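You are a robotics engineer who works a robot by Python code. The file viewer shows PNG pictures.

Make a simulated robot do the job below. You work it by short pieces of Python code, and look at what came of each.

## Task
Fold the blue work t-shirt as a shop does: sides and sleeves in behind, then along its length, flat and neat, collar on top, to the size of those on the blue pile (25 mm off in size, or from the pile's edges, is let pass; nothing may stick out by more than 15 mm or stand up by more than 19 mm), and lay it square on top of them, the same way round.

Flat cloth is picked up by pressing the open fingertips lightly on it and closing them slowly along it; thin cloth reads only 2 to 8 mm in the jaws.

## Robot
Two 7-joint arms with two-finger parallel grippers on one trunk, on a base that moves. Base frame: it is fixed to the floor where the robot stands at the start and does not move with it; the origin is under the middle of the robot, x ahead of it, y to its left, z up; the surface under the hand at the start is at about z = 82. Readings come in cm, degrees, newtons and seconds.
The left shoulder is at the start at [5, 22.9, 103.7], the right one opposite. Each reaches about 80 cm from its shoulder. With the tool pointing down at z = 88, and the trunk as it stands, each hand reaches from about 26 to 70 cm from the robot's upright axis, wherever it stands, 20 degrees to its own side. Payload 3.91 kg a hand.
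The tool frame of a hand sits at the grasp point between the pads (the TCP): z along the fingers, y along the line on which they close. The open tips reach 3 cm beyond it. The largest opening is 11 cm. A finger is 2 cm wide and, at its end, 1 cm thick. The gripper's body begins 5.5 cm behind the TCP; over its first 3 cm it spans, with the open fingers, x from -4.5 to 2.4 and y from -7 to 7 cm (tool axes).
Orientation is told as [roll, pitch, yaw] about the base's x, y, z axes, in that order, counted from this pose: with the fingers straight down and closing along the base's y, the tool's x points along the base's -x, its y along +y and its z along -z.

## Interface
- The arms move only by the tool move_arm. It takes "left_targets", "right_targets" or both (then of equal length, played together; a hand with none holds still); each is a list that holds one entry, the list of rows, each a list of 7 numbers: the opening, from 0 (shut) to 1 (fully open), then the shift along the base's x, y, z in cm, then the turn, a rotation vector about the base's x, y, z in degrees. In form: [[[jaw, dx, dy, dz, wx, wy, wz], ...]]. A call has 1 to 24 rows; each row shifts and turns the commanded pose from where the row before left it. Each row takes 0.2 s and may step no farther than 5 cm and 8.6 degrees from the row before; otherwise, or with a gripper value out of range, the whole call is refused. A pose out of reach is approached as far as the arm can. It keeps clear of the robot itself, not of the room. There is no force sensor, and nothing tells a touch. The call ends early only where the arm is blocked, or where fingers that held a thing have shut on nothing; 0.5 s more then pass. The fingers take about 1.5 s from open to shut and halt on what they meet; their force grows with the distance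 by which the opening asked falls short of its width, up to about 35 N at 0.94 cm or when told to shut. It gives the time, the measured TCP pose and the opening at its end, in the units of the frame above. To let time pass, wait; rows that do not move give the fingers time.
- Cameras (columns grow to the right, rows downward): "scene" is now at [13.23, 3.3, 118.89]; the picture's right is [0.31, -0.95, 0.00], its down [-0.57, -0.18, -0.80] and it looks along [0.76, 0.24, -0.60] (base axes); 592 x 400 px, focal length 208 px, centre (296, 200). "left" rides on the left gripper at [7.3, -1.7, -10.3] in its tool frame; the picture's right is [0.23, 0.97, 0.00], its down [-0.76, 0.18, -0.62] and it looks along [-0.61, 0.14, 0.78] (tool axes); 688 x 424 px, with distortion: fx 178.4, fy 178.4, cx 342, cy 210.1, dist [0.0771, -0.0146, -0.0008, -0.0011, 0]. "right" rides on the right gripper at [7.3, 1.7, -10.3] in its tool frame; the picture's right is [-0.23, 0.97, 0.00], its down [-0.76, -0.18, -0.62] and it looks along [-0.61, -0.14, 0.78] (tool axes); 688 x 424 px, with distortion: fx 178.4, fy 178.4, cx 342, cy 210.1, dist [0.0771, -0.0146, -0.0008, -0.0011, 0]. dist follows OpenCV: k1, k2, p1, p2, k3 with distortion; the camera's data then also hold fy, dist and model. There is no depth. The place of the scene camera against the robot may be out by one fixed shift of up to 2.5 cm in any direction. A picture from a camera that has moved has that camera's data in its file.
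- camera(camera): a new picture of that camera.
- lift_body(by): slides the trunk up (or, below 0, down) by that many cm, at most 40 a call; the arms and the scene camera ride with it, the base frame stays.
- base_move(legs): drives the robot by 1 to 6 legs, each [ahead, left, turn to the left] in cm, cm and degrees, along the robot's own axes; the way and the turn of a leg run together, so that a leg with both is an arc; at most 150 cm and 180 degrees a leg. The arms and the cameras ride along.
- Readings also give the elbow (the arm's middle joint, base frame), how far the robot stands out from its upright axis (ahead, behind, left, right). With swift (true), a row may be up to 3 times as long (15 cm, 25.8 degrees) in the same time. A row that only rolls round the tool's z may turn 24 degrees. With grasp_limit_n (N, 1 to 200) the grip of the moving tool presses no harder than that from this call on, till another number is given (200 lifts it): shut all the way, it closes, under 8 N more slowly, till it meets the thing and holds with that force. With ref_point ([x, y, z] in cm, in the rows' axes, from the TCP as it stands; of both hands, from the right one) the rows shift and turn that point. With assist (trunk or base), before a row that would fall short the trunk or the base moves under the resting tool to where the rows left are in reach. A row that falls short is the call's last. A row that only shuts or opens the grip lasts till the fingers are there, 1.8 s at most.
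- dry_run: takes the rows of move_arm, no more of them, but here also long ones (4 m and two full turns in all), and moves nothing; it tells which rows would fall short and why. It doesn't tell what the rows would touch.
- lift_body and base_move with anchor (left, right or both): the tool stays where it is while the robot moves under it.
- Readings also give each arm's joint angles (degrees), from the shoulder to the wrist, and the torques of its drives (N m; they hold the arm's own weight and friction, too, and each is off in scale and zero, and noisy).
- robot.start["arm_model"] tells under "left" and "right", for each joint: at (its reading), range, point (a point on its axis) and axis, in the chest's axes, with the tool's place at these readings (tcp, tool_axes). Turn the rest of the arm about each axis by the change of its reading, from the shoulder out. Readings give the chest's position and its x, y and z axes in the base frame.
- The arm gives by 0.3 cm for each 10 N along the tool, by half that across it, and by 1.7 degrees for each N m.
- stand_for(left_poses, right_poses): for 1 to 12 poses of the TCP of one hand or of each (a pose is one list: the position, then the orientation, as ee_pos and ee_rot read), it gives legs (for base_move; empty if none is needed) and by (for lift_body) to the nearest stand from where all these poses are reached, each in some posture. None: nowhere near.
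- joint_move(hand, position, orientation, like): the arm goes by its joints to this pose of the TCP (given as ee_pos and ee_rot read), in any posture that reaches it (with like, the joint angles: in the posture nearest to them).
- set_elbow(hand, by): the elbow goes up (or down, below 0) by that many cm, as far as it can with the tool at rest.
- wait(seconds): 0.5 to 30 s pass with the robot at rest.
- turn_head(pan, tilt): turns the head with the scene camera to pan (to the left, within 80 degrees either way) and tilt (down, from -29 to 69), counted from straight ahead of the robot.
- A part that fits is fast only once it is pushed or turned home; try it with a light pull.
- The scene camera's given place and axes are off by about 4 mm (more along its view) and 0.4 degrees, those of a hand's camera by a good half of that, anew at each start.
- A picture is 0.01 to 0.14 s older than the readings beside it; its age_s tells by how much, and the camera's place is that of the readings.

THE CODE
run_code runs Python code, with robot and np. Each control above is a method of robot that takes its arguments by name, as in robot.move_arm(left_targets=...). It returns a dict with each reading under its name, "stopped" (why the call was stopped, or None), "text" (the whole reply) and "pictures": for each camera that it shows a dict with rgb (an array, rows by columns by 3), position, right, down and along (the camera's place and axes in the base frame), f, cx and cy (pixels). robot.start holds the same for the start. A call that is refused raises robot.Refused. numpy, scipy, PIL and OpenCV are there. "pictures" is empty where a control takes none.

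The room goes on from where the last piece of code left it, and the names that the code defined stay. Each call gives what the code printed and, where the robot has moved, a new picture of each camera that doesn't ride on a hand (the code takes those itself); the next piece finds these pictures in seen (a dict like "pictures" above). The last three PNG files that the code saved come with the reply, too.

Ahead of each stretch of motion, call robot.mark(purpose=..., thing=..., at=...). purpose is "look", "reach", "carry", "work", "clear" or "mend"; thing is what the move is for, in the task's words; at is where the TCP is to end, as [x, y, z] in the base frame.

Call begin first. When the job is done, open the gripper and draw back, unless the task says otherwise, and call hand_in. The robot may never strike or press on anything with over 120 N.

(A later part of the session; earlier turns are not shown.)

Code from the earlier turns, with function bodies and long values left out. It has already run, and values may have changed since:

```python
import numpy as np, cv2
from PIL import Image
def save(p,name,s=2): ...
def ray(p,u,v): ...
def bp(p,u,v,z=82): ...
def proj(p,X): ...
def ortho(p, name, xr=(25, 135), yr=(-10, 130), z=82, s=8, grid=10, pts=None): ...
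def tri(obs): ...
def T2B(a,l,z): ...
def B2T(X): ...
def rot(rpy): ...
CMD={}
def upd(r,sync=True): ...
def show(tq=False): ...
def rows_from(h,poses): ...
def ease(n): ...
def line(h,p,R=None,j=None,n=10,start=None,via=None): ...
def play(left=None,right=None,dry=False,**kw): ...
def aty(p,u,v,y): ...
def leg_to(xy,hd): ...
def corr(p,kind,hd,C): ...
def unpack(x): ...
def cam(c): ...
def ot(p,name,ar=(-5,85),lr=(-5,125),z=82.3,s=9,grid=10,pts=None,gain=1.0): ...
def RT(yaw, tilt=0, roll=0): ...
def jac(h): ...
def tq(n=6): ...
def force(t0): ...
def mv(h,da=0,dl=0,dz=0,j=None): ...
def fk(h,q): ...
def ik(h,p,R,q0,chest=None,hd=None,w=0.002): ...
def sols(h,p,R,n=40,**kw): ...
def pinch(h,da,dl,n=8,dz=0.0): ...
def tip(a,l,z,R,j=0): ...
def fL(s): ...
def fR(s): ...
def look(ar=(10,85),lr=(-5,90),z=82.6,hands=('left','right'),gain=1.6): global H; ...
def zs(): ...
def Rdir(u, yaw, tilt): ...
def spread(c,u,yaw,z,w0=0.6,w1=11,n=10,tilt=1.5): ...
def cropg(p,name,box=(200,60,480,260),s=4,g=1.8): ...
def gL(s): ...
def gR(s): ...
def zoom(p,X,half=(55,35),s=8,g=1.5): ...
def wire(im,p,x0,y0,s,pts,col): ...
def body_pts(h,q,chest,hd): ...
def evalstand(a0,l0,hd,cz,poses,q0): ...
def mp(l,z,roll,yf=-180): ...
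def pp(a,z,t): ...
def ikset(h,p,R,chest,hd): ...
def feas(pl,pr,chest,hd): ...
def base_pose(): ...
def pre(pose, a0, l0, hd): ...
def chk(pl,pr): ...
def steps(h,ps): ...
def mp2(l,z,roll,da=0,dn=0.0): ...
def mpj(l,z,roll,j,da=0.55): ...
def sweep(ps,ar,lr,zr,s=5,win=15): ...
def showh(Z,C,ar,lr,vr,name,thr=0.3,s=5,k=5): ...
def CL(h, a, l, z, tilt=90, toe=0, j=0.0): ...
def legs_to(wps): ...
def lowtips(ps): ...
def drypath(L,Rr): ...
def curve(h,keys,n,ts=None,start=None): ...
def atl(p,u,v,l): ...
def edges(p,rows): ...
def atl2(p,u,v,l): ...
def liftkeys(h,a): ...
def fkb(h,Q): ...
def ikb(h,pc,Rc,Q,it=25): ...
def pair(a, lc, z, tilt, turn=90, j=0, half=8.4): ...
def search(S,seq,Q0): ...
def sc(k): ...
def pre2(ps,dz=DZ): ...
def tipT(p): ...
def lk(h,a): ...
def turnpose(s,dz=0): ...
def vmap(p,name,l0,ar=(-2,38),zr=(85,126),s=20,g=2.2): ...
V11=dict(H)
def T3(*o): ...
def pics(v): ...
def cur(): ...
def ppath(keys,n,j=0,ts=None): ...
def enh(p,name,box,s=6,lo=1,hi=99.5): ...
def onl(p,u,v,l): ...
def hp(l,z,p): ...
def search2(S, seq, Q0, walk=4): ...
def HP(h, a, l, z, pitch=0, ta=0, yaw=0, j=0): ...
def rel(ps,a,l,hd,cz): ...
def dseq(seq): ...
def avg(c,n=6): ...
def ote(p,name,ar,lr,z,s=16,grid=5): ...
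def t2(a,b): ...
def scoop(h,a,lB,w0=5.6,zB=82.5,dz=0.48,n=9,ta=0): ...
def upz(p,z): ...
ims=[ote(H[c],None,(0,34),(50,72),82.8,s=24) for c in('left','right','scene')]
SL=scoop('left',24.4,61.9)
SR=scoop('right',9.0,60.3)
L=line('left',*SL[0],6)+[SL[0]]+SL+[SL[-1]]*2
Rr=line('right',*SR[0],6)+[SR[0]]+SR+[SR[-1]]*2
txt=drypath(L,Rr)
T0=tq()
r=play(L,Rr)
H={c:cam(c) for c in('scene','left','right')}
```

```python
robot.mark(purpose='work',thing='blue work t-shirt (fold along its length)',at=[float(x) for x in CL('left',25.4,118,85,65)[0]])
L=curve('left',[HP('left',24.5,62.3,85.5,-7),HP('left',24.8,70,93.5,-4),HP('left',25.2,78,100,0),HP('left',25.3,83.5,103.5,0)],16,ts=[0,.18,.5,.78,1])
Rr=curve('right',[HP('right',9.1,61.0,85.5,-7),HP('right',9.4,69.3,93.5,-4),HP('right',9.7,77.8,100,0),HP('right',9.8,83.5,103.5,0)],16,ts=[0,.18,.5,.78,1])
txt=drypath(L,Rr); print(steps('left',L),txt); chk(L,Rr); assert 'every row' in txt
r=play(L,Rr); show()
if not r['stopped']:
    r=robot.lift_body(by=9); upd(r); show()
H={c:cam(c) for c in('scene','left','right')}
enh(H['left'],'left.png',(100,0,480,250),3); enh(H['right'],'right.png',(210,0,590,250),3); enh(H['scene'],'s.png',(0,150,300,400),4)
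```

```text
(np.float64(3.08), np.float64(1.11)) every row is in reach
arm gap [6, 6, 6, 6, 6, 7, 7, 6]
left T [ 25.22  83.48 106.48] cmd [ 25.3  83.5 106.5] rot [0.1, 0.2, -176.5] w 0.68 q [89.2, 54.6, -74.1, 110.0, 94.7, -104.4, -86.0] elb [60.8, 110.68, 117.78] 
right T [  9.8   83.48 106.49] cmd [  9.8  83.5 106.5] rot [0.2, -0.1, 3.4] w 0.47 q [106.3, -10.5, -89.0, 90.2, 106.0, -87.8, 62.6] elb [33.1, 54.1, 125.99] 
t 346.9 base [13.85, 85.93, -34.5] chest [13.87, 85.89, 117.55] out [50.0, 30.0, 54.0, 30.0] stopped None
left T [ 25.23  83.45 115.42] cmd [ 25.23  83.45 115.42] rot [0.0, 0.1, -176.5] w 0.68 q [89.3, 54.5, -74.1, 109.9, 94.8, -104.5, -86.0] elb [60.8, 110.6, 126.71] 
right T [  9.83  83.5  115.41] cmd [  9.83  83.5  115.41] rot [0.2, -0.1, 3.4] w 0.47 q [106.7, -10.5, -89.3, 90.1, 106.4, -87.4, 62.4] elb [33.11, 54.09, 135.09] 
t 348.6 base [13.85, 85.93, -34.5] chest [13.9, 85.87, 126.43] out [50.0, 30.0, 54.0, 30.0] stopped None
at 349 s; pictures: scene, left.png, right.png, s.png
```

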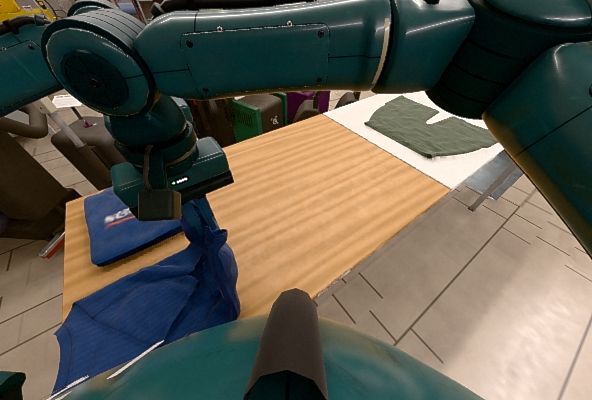

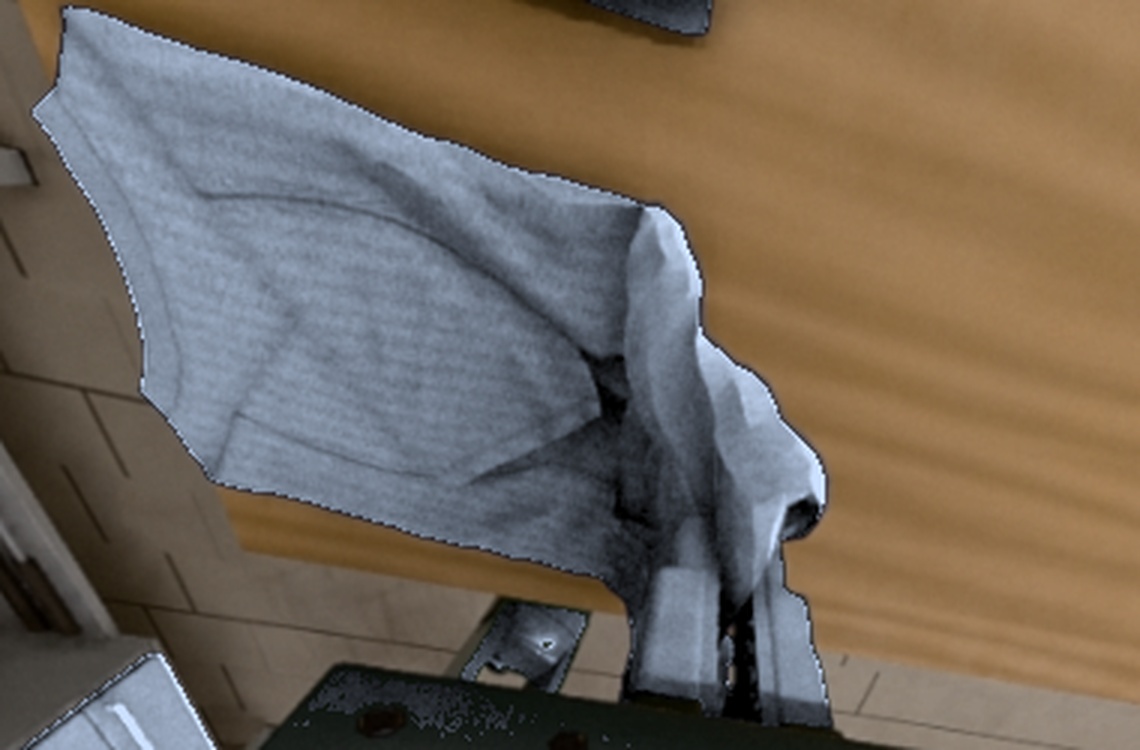

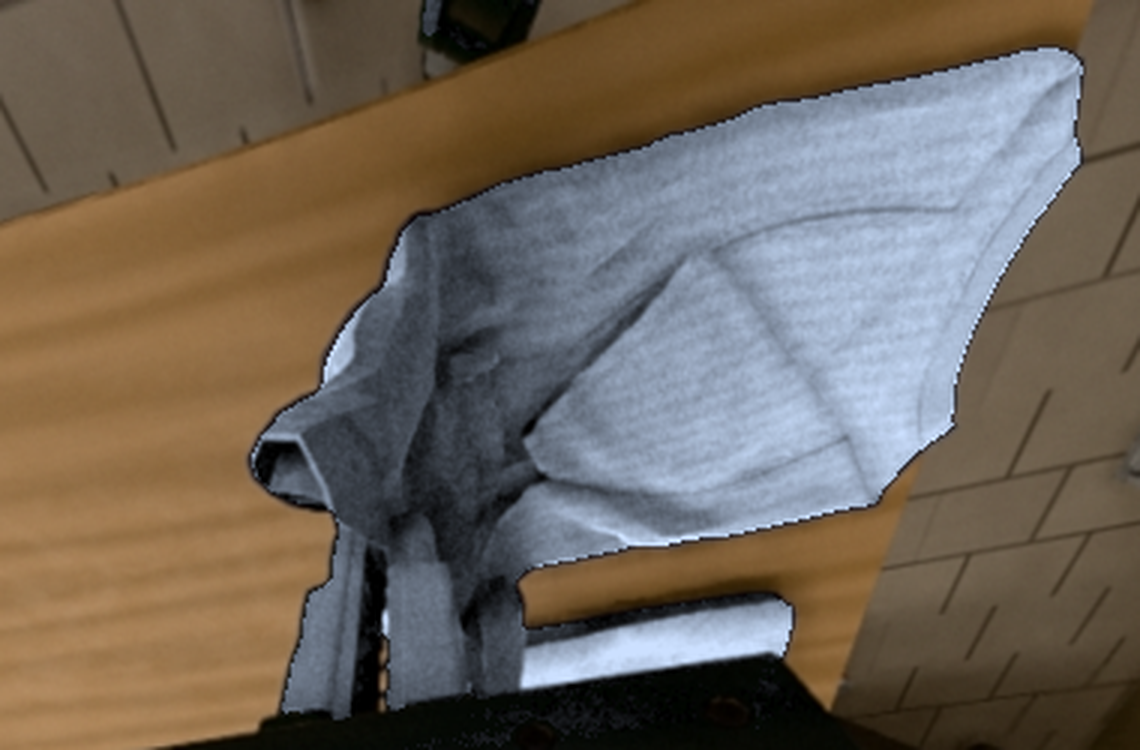

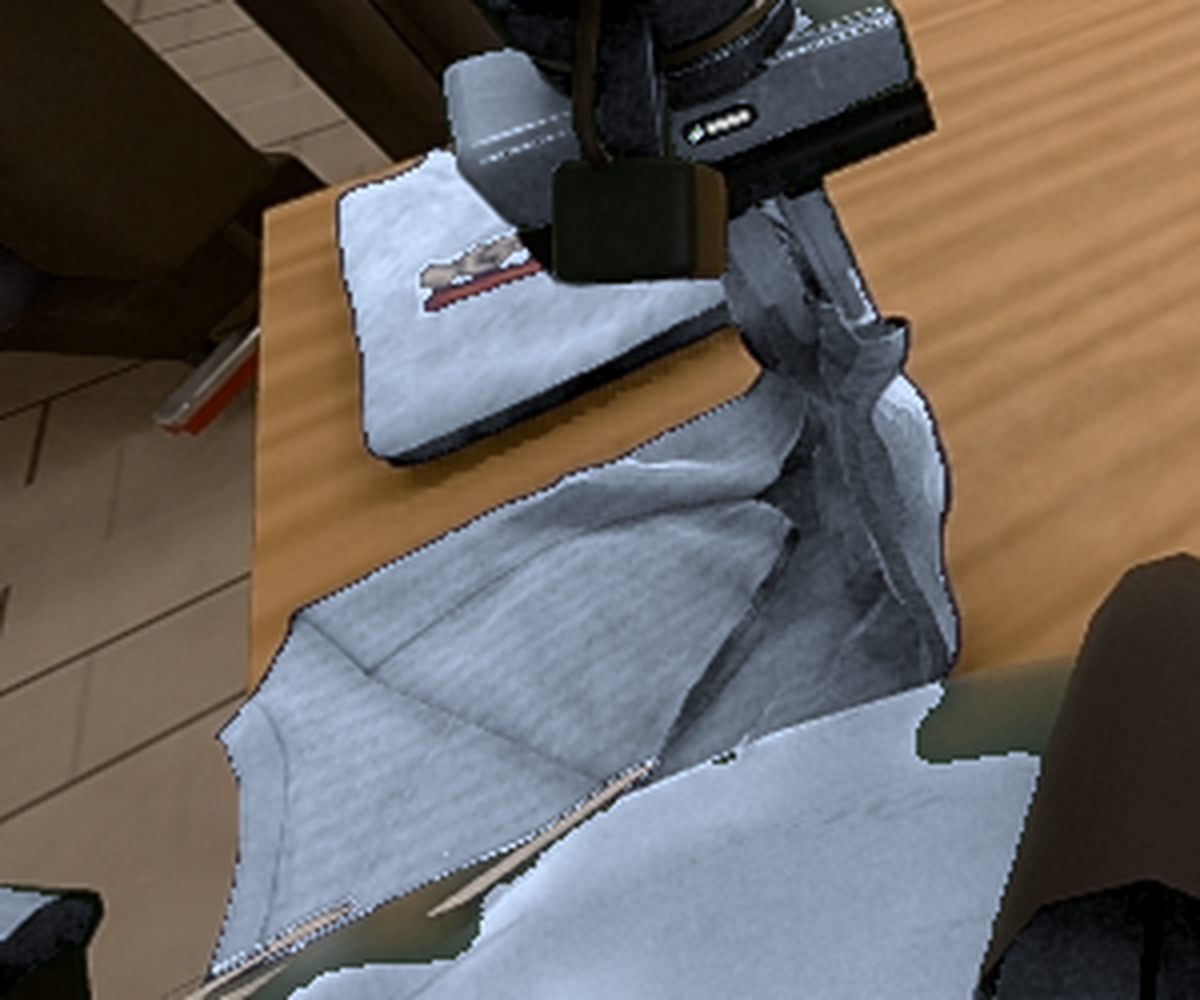

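```python
def hq(l,z,p,a=17.6): return pair(a,l,z,-p,0,0,7.72)
u0=hq(83.5,112.4,0)
for M,u in(((-24,114,-45),hq(90,108,45)),((-24,116,-45),hq(90,108,45)),((-24,116,-45),hq(88,110,52))):
    seq=[rel(u0,-23.5,102,-41,126.4),rel(u0,*M,126.4),rel(hq(86,110.5,22),*M,126.4),rel(u,*M,126.4),rel(u,-19,133,-53,126.4),rel(u,-12,147,-62,126.4),rel(u,5,158,-75,126.4),rel(u,22,166,-90,126.4)]+[rel(p,22,166,-90,126.4) for p in(hq(105,97,55),hq(118,85,68))]
    print(M,dseq(seq)[:400])
ims=[ote(H[c],None,(-2,40),(80,128),82.8,s=16) for c in('left','right')]; Image.fromarray(np.hstack(ims)).save('a.png')
```

```text
(-24, 114, -45) every row is in reach
(-24, 116, -45) every row is in reach
(-24, 116, -45) every row is in reach
at 349 s; pictures: scene, a.png
```

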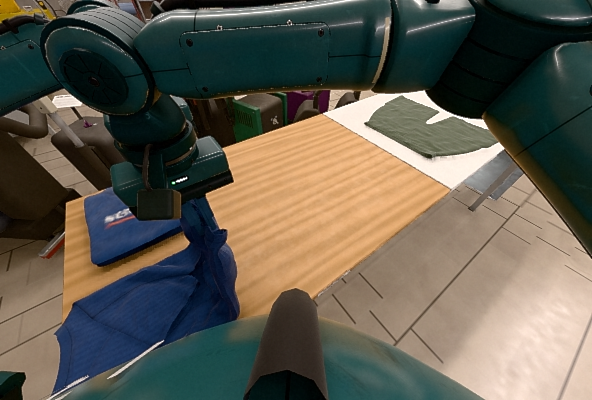

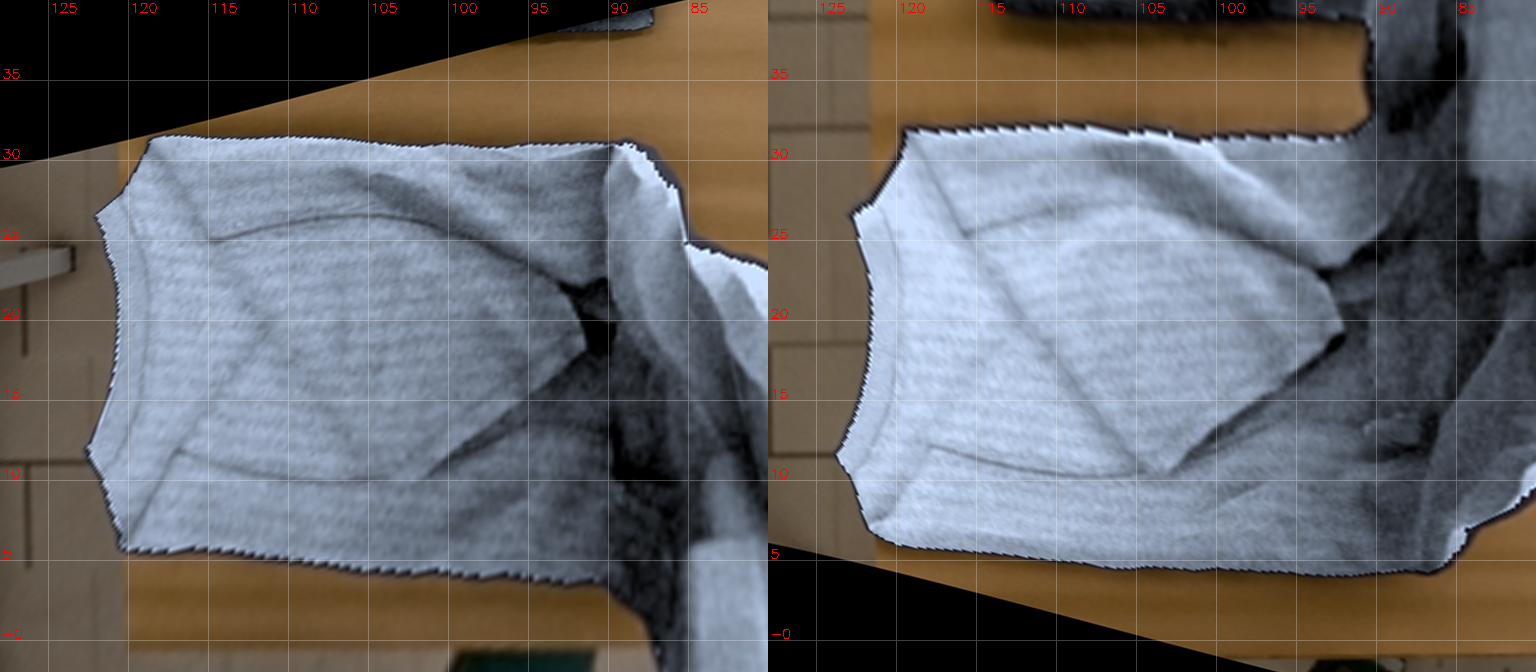

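```python
r=robot.base_move(legs=legs_to([(-24,116,-45)]),anchor='both'); upd(r); show(); assert not r['stopped']
L,Rr=ppath([(17.5,88,110,-52,0,7.72)],9); txt=drypath(L,Rr); print(steps('left',L),txt); assert 'every row' in txt
r=play(L,Rr); show(); assert not r['stopped']
r=robot.base_move(legs=legs_to([(-12,147,-62),(21,166.5,-90)]),anchor='both'); upd(r); show(); print(B2T(base_pose()[0]).round(1),cur().round(1))
H={c:cam(c) for c in('scene','left','right')}
enh(H['left'],'left.png',(40,0,440,250),3); enh(H['right'],'right.png',(250,0,650,250),3); enh(H['scene'],'s.png',(240,80,410,280),6)
```

```text
left T [ 25.42  84.1  115.48] cmd [ 25.42  84.1  115.48] rot [-0.1, 0.0, -176.4] w 0.68 q [93.1, 18.0, -78.8, 61.4, 86.8, -102.1, -91.8] elb [57.91, 111.3, 128.3] 
right T [  9.94  84.09 115.43] cmd [  9.94  84.09 115.43] rot [-0.1, -0.2, 3.6] w 0.47 q [102.3, 10.9, -91.7, 82.0, 101.7, -92.2, 26.3] elb [20.2, 68.11, 132.81] 
t 355.1 base [11.44, 111.6, -41.3] chest [11.44, 111.38, 126.29] out [64.0, 30.0, 38.0, 32.0] stopped None
(np.float64(1.01), np.float64(7.22)) every row is in reach
left T [ 25.22  90.39 111.9 ] cmd [ 25.22  90.36 111.85] rot [51.7, -0.1, -176.4] w 0.68 q [65.8, 57.6, -64.8, 110.7, 75.1, -47.0, -84.1] elb [59.62, 133.1, 119.6] 
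right T [  9.77  90.31 111.86] cmd [  9.78  90.36 111.85] rot [-51.9, 0.0, 3.4] w 0.45 q [110.8, -18.1, -112.1, 86.4, 82.3, -106.3, 53.1] elb [28.1, 81.41, 135.82] 
t 357.5 base [11.43, 111.61, -41.3] chest [11.43, 111.4, 126.24] out [56.0, 30.0, 55.0, 30.0] stopped None
left T [ 25.1   90.32 111.93] cmd [ 25.1   90.32 111.93] rot [51.9, 0.2, -176.6] w 0.68 q [65.8, 57.5, -64.8, 110.8, 74.5, -46.8, -84.0] elb [59.69, 133.2, 119.51] 
right T [  9.69  90.24 111.89] cmd [  9.69  90.24 111.89] rot [-51.5, -0.1, 3.3] w 0.45 q [110.8, -17.6, -111.9, 86.6, 82.2, -106.1, 53.0] elb [28.0, 81.39, 135.81] 
t 360.5 base [11.51, 111.7, -41.4] chest [11.42, 111.55, 126.25] out [56.0, 30.0, 55.0, 30.0] stopped stopped in leg 1: the robot was blocked; the commanded pose is now the measured one
[-23.9 116.5   0. ] [ 17.4  87.9 110.1 -51.9   0.2   7.7]
at 361 s; pictures: scene, left.png, right.png, s.png
```

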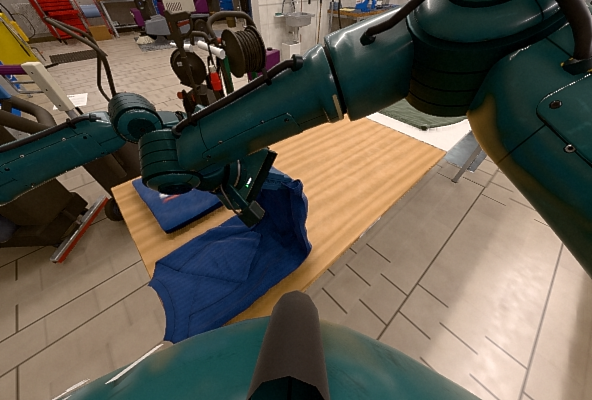

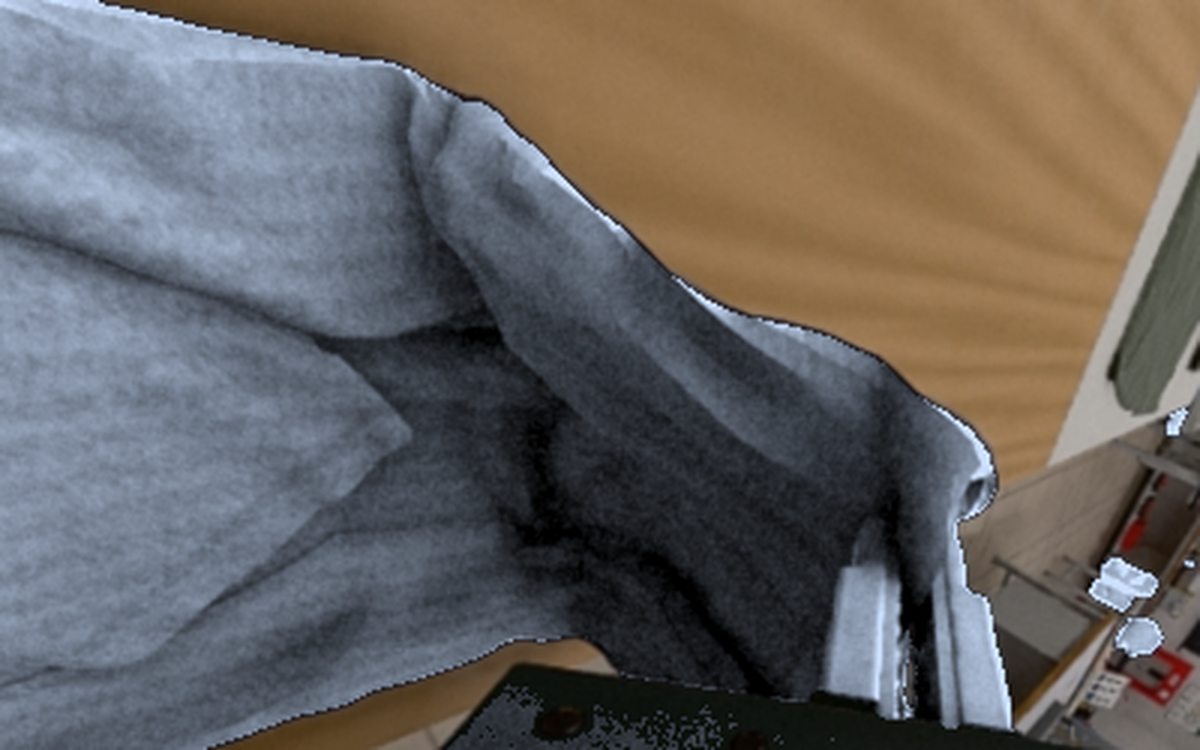

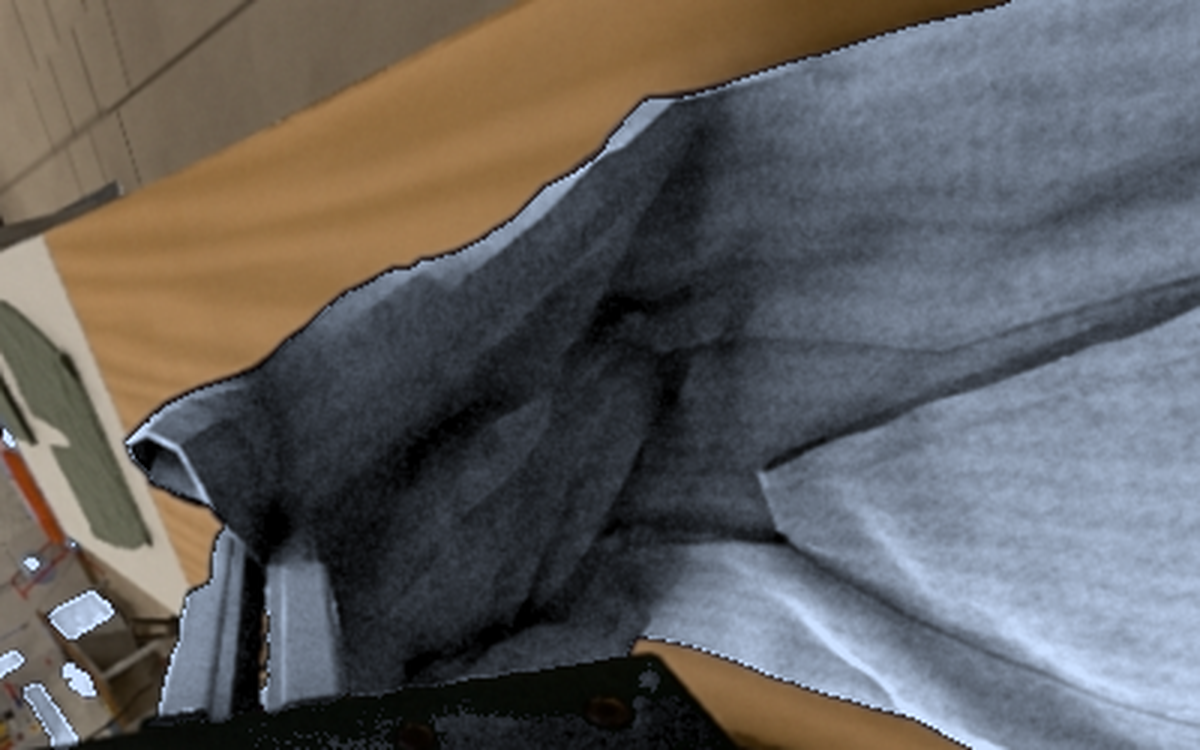

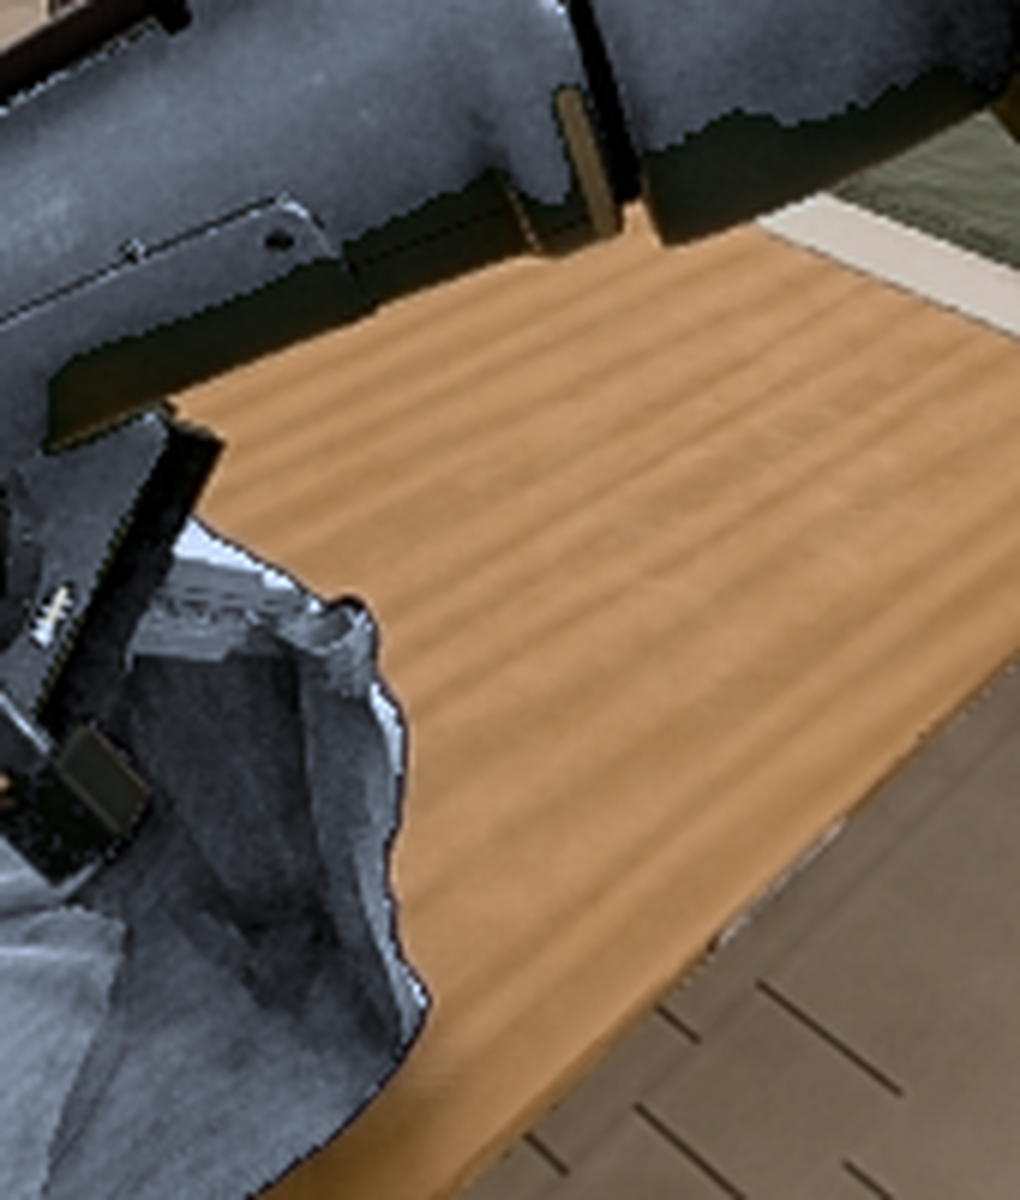

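```python
print(r['text']); print(legs_to([(-12,147,-62),(21,166.5,-90)]))
ims=[ot(H[c],None,ar=(-30,45),lr=(80,150),z=82.1,s=8,grid=5) for c in('left','right','scene')]; Image.fromarray(np.hstack(ims)).save('a.png')
save(H['left'],'left.png'); save(H['right'],'right.png')
chk([CMD['left']]*2,[CMD['right']]*2)
```

```text
t: 360.5
left_ee_pos: [62.0, 88.45, 111.93]
left_ee_rot: [51.9, 0.2, -176.6]
left_width: 0.68
left_joint angles: [65.8, 57.5, -64.8, 110.8, 74.5, -46.8, -84.0]
left_joint torques: [9.98, 3.49, 8.16, 1.09, -0.2, 0.63, -0.09]
left_elbow: [59.69, 133.2, 119.51]
right_ee_pos: [46.62, 87.46, 111.89]
right_ee_rot: [-51.5, -0.1, 3.3]
right_width: 0.45
right_joint angles: [110.8, -17.6, -111.9, 86.6, 82.2, -106.1, 53.0]
right_joint torques: [16.94, 2.99, 5.2, -2.54, -0.38, -0.76, 0.01]
right_elbow: [28.0, 81.39, 135.81]
trunk travel left (down, up): [-48.2, 2.1]
robot x, y, heading: [11.51, 111.7, -41.4]
stands out: [56.0, 30.0, 55.0, 30.0]
chest position: [11.42, 111.55, 126.25]
chest axes: [[0.7501, -0.6613, -0.0003], [0.6613, 0.7501, 0.0014], [-0.0007, -0.0013, 1.0]]
head pan, tilt: [3.1, 48.0]
stopped in leg 1: the robot was blocked; the commanded pose is now the measured one
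[[-17.42428341887524, 27.845900303696286, -17.19999999999999], [-11.046942728316768, 37.105364642227016, -28.0]]
arm gap [6]
at 361 s; pictures: a.png, left.png, right.png
```

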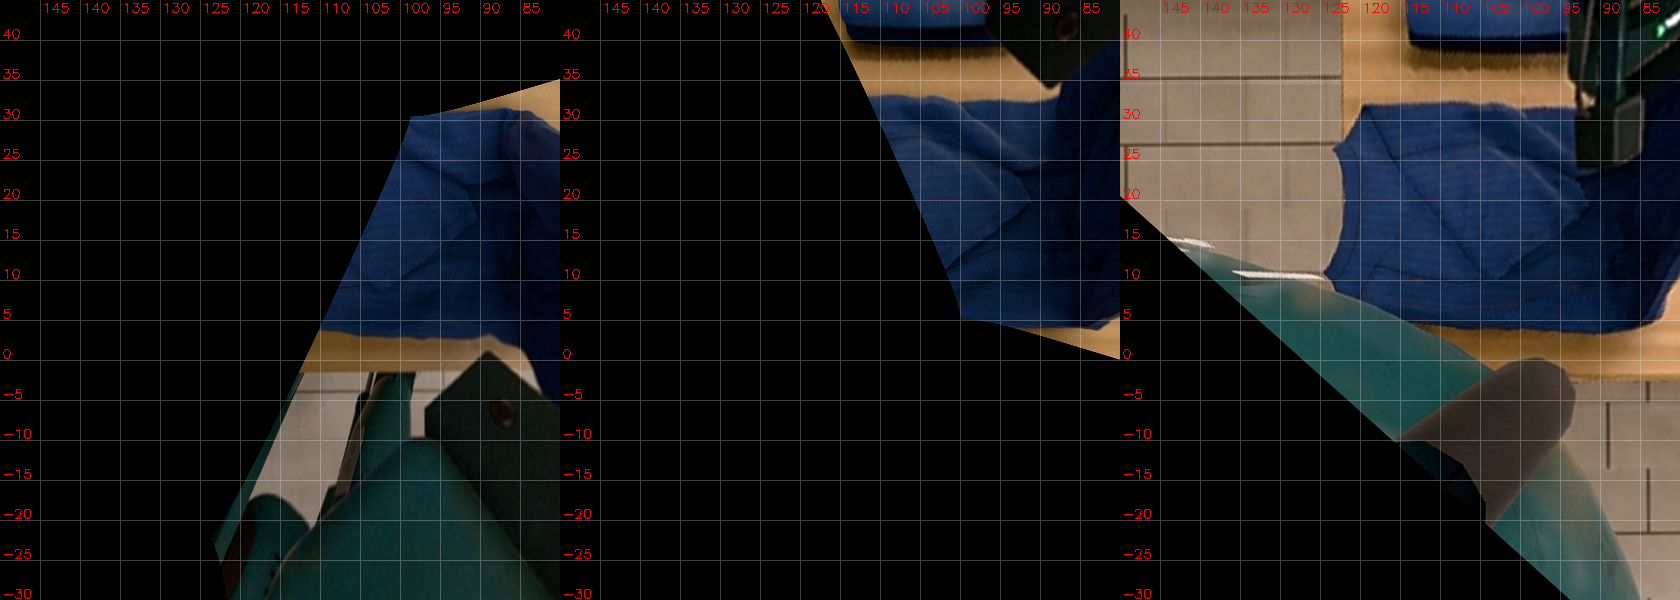

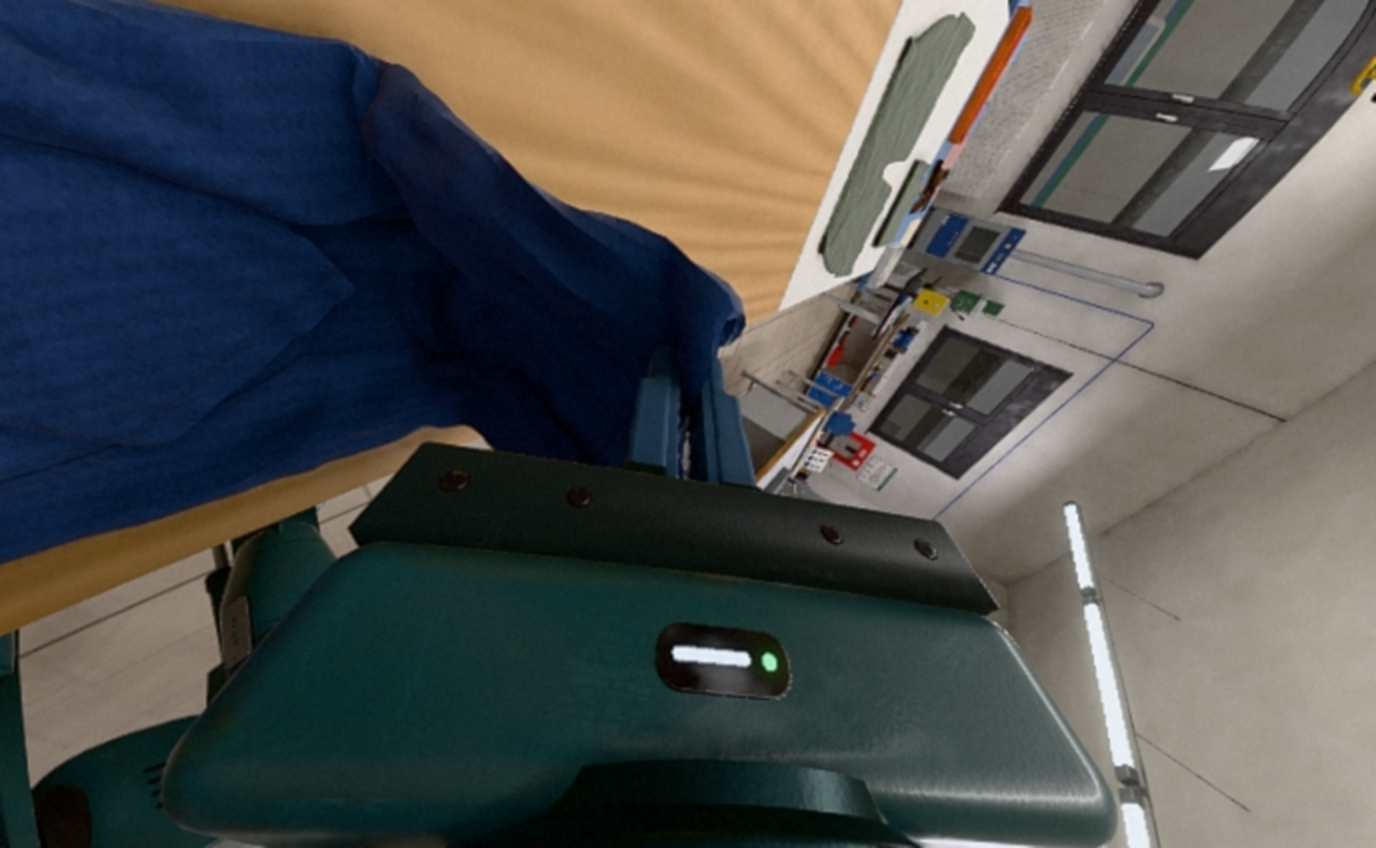

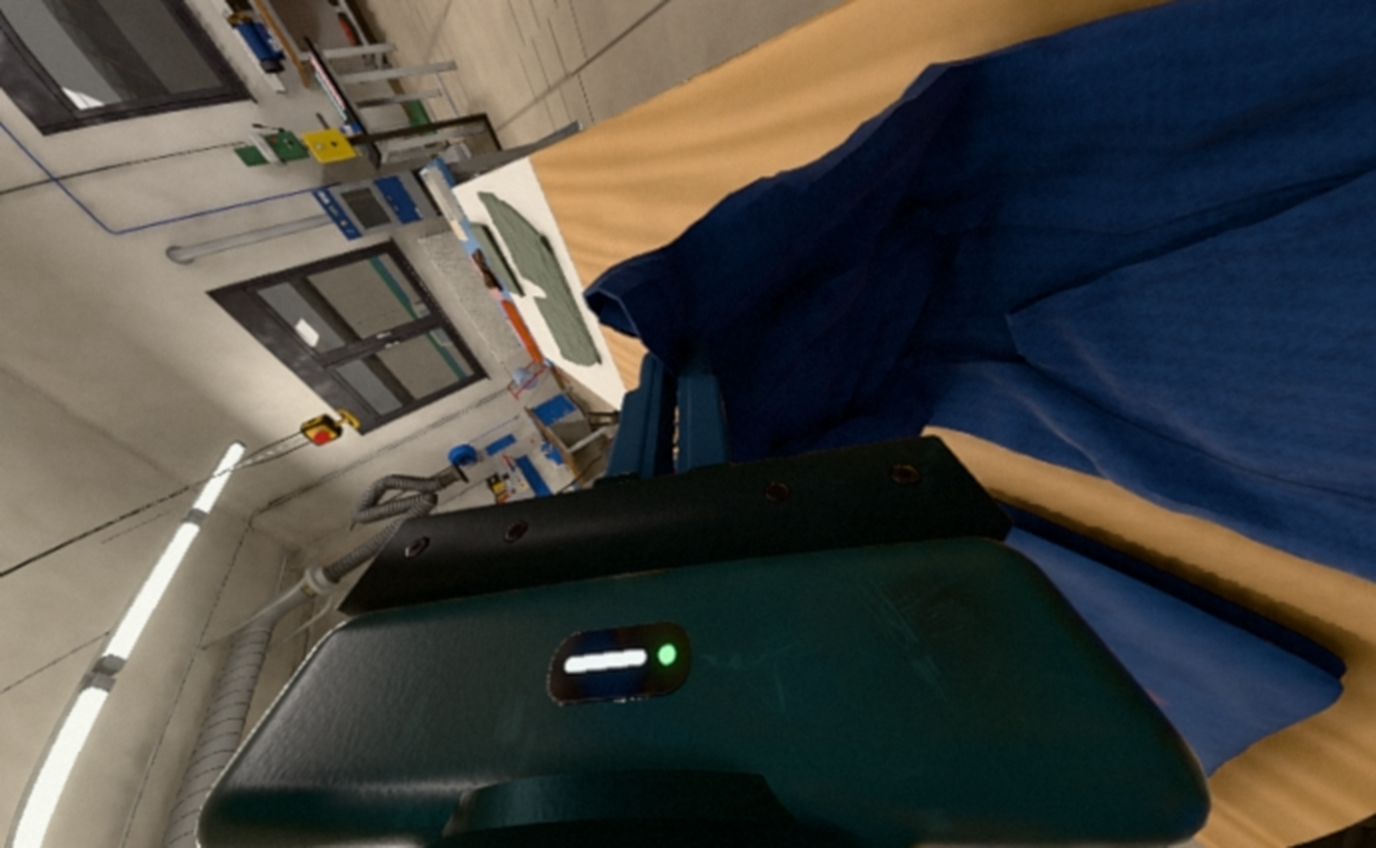

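```python
L,Rr=ppath([(17.5,87.7,110,-35,0,7.72)],4); txt=drypath(L,Rr); print(steps('left',L),txt); assert 'every row' in txt
u=hq(87.7,110,35,17.5)
print(dseq([u,rel(u,-20,131,-50,126.3),rel(u,-12,146,-62,126.3),rel(u,2,154,-75,126.3),rel(u,18,159,-89,126.3)]+[rel(p,18,159,-89,126.3) for p in(hq(103,99,50),hq(117,85,68))]))
r=play(L,Rr); show(); assert not r['stopped']
r=robot.base_move(legs=legs_to([(-20,131,-50),(-10,147,-64),(18,159,-89)]),anchor='both'); upd(r); show(); print(B2T(base_pose()[0]).round(1),cur().round(1))
H={c:cam(c) for c in('scene','left','right')}
enh(H['scene'],'s.png',(220,70,400,310),5)
```

```text
(np.float64(0.32), np.float64(5.02)) every row is in reach
every row is in reach
left T [ 25.25  89.58 112.48] cmd [ 25.22  89.42 112.46] rot [35.2, 0.2, -176.7] w 0.68 q [75.5, 48.6, -67.7, 102.6, 79.1, -68.0, -83.7] elb [61.02, 128.01, 121.5] 
right T [  9.84  89.62 112.57] cmd [  9.78  89.42 112.46] rot [-35.2, -0.2, 3.5] w 0.45 q [109.0, -8.1, -104.7, 88.3, 86.1, -100.0, 47.5] elb [26.0, 76.8, 135.61] 
t 362.5 base [11.44, 111.66, -41.1] chest [11.44, 111.72, 126.24] out [56.0, 30.0, 52.0, 30.0] stopped None
left T [ 25.23  89.75 112.48] cmd [ 25.23  89.75 112.48] rot [35.0, 0.3, -176.7] w 0.68 q [75.5, 48.5, -67.8, 102.5, 79.0, -68.1, -83.7] elb [61.1, 128.1, 121.52] 
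right T [  9.91  89.76 112.57] cmd [  9.91  89.76 112.57] rot [-35.1, -0.3, 3.6] w 0.45 q [108.8, -8.1, -104.7, 88.1, 86.0, -100.0, 47.4] elb [26.1, 77.01, 135.6] 
t 366.4 base [11.67, 111.9, -41.3] chest [11.37, 111.91, 126.23] out [56.0, 30.0, 52.0, 30.0] stopped stopped in leg 1: the robot was blocked; the commanded pose is now the measured one
[-23.7 116.7   0. ] [ 17.6  88.  110.1 -35.   -0.    7.7]
at 366 s; pictures: scene, s.png
```

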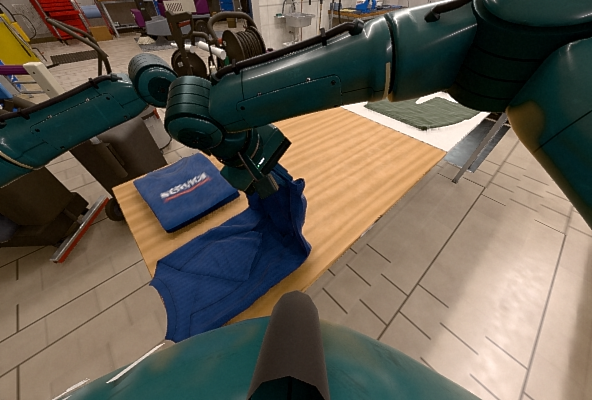

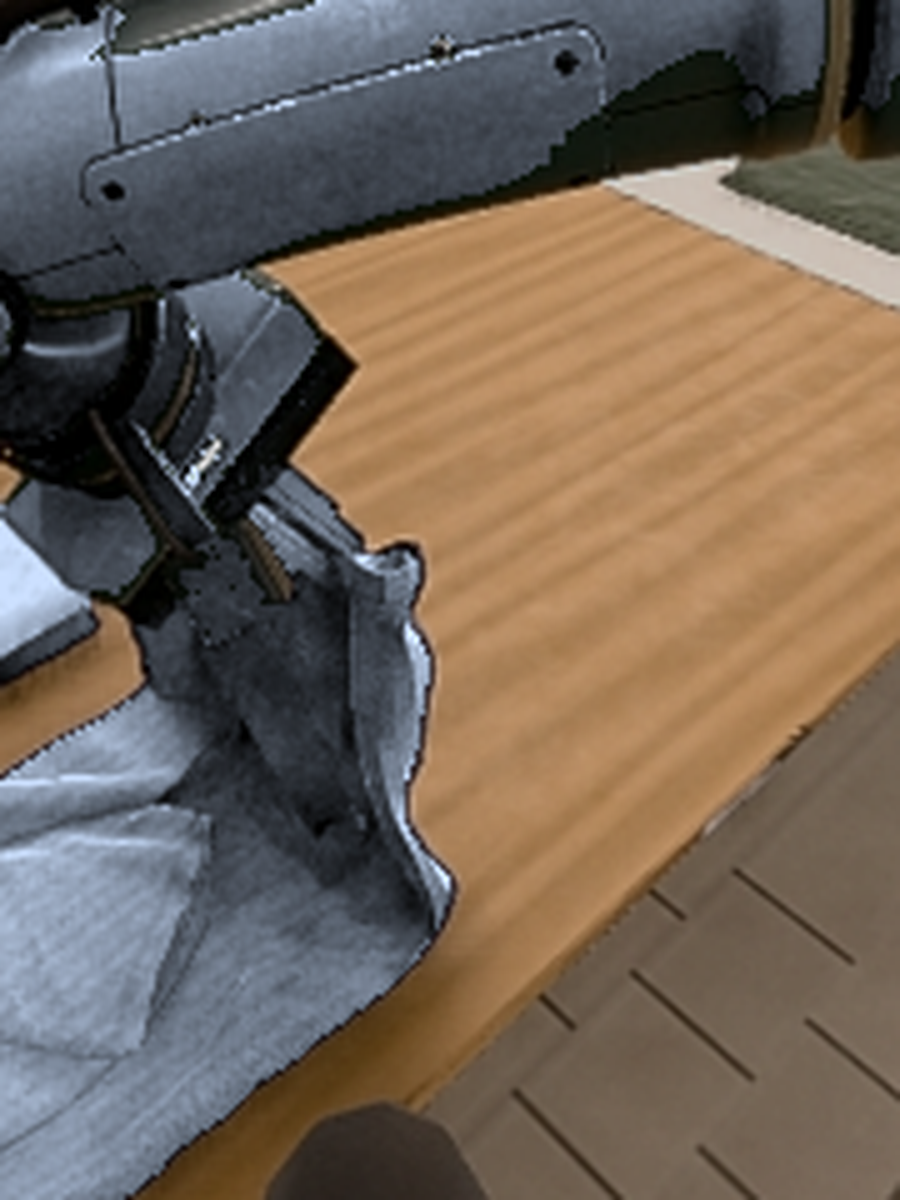

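```python
H={c:cam(c) for c in('scene','left','right')}
cropg(H['left'],'left.png',(0,150,260,424),4,1.8); cropg(H['right'],'right.png',(430,100,688,424),3,1.8)
cropg(V11['right'],'old.png',(380,0,688,260),4,1.8)
print(r['text'][-400:])
```

```text
.01]
right_elbow: [26.1, 77.01, 135.6]
trunk travel left (down, up): [-48.2, 2.1]
robot x, y, heading: [11.67, 111.9, -41.3]
stands out: [56.0, 30.0, 52.0, 30.0]
chest position: [11.37, 111.91, 126.23]
chest axes: [[0.7507, -0.6607, 0.0016], [0.6607, 0.7507, 0.0015], [-0.0022, 0.0, 1.0]]
head pan, tilt: [3.1, 48.0]
stopped in leg 1: the robot was blocked; the commanded pose is now the measured one
at 370 s; pictures: left.png, right.png, old.png
```

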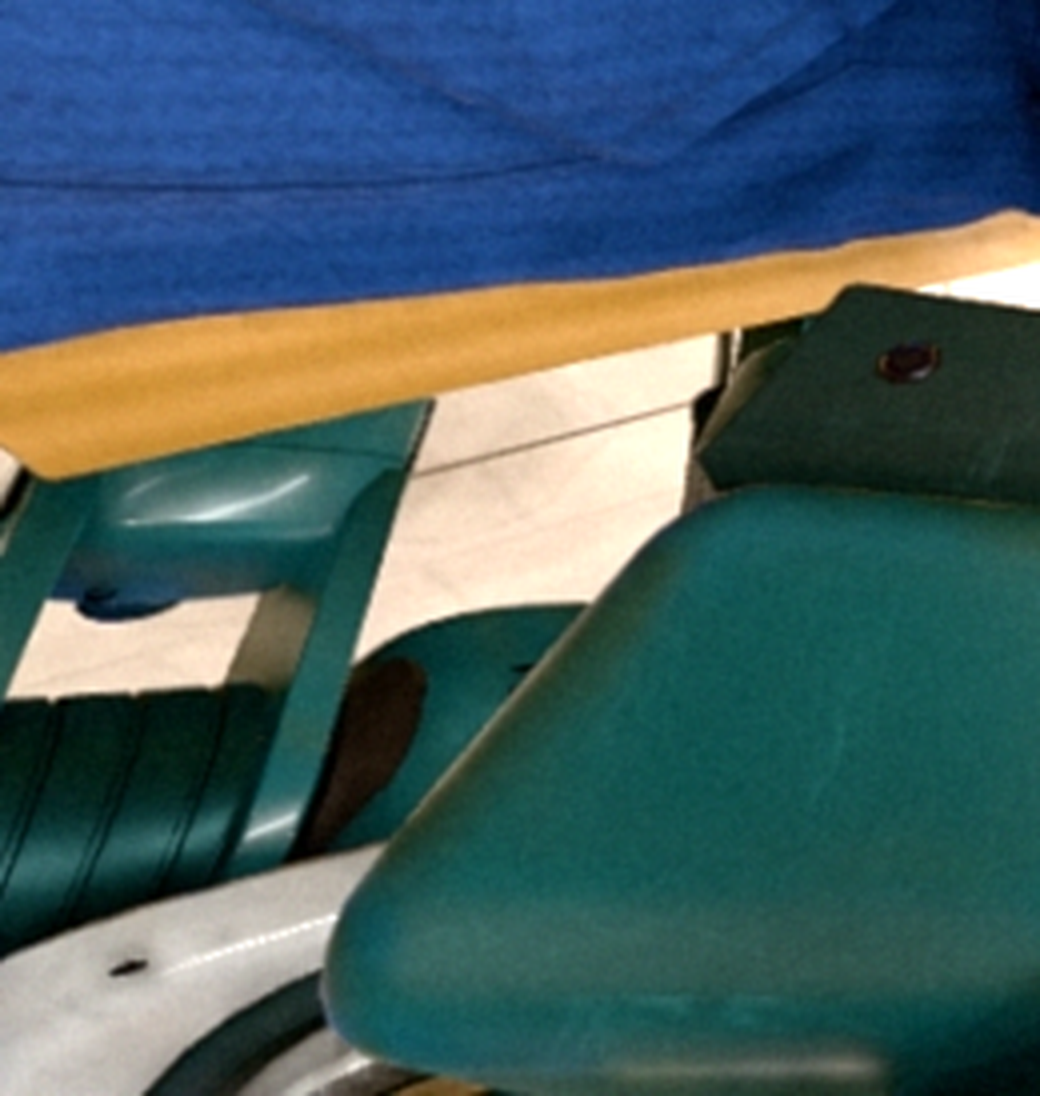

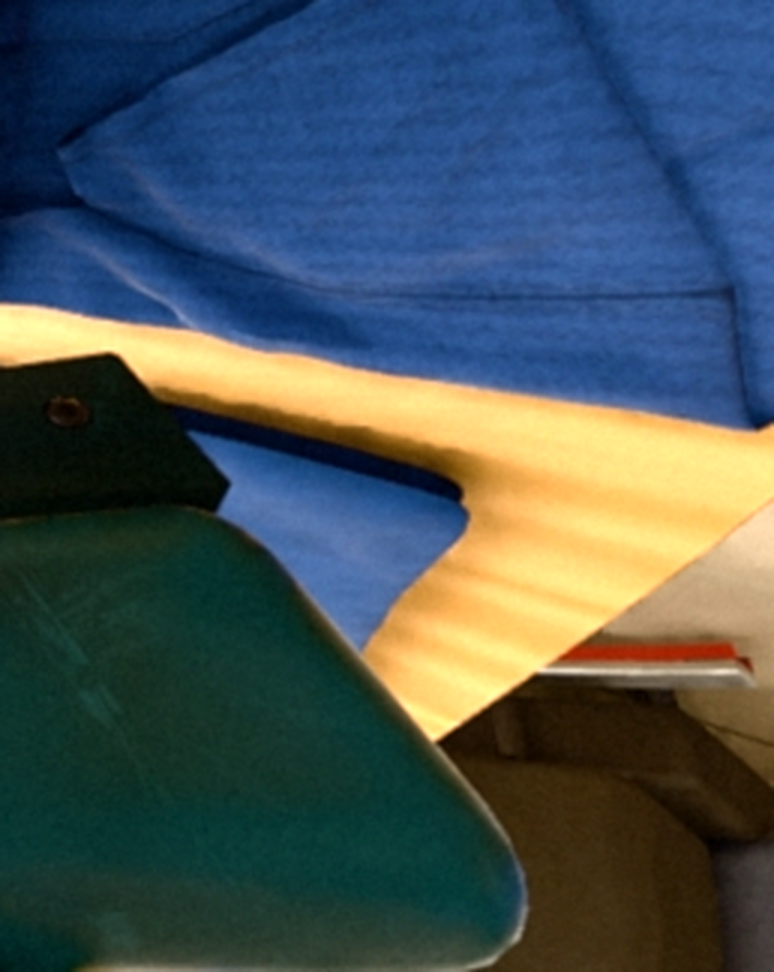

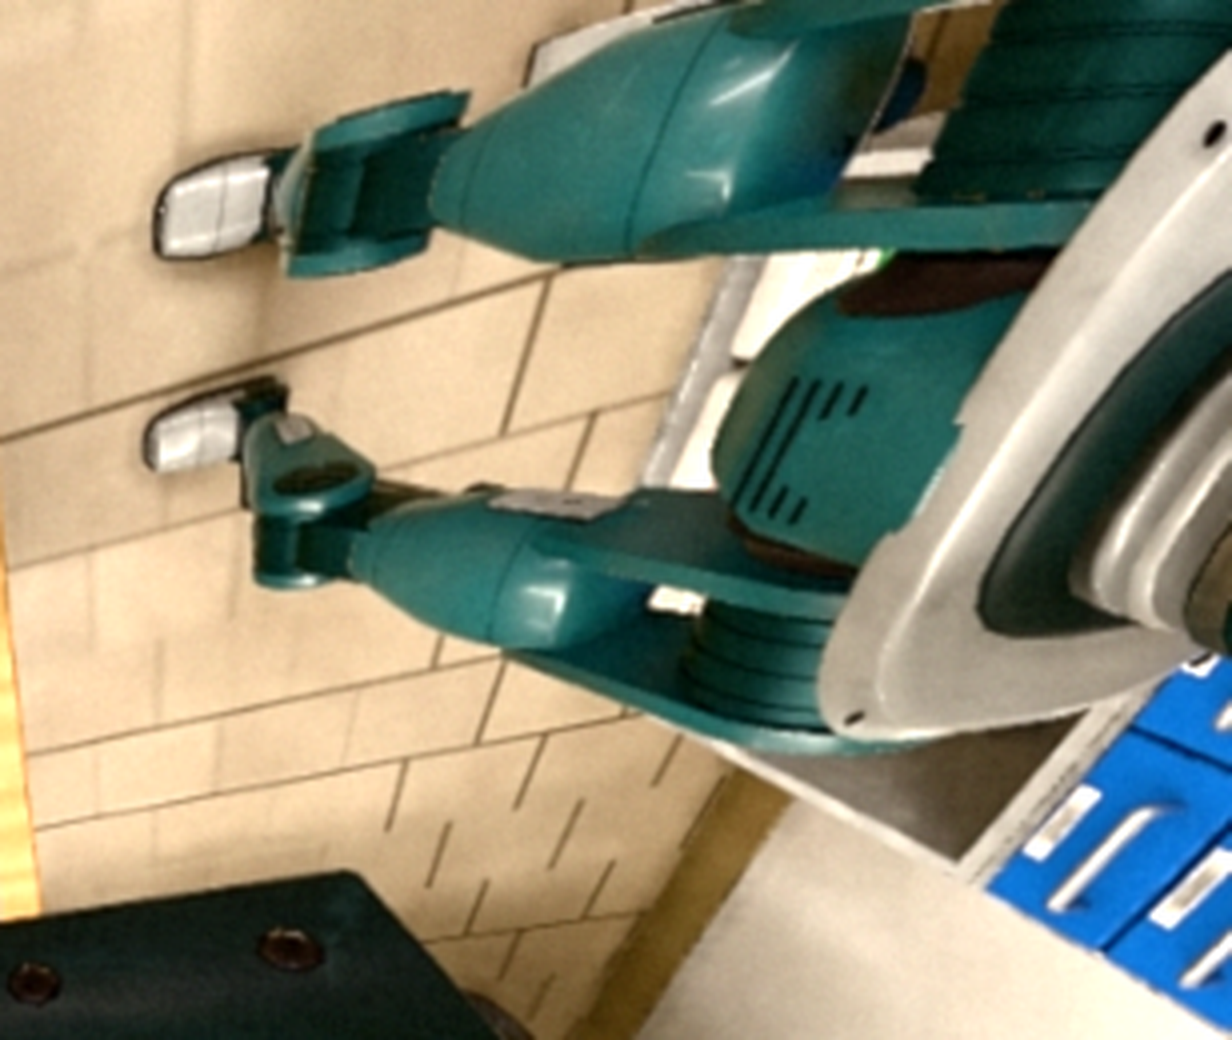

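```python
u=[tuple(CMD['left']),tuple(CMD['right'])]
W=[(-32,117,-44),(-29,135,-51),(-14,150,-63),(18,159.5,-89)]
txt=dseq([rel(u,*w,126.3) for w in W[:3]]+[rel(u,2,156,-76,126.3),rel(u,*W[3],126.3)]); print(txt,legs_to(W)); assert 'every row' in txt
r=robot.base_move(legs=legs_to(W),anchor='both'); upd(r); show(); print(B2T(base_pose()[0]).round(1),cur().round(1))
H={c:cam(c) for c in('scene','left','right')}
enh(H['scene'],'s.png',(220,70,400,310),5)
```

```text
every row is in reach [[-6.099482438647282, -5.562621949742211, 0.6999999999999886], [-11.251217572884416, 14.381398262085535, -7.0], [-4.418544360556634, 20.787616838740913, -12.0], [-1.4890520465963872, 33.63557446706011, -26.0]]
left T [ 25.74  89.61 112.35] cmd [ 25.74  89.61 112.35] rot [35.0, 0.1, -177.0] w 0.68 q [86.4, 7.7, -78.0, 51.4, 56.3, -70.6, -46.2] elb [78.92, 123.39, 124.81] 
right T [ 10.38  89.77 112.47] cmd [ 10.38  89.77 112.47] rot [-35.2, 0.1, 3.3] w 0.45 q [99.6, 12.5, -106.2, 57.2, 78.0, -59.6, -37.1] elb [26.12, 119.81, 130.89] 
t 390.4 base [51.13, 157.19, -85.7] chest [50.99, 157.17, 126.31] out [73.0, 30.0, 32.0, 35.0] stopped None
[ 18.3 159.6   0. ] [ 18.1  88.  110.  -35.   -0.6   7.7]
at 390 s; pictures: scene, s.png
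```

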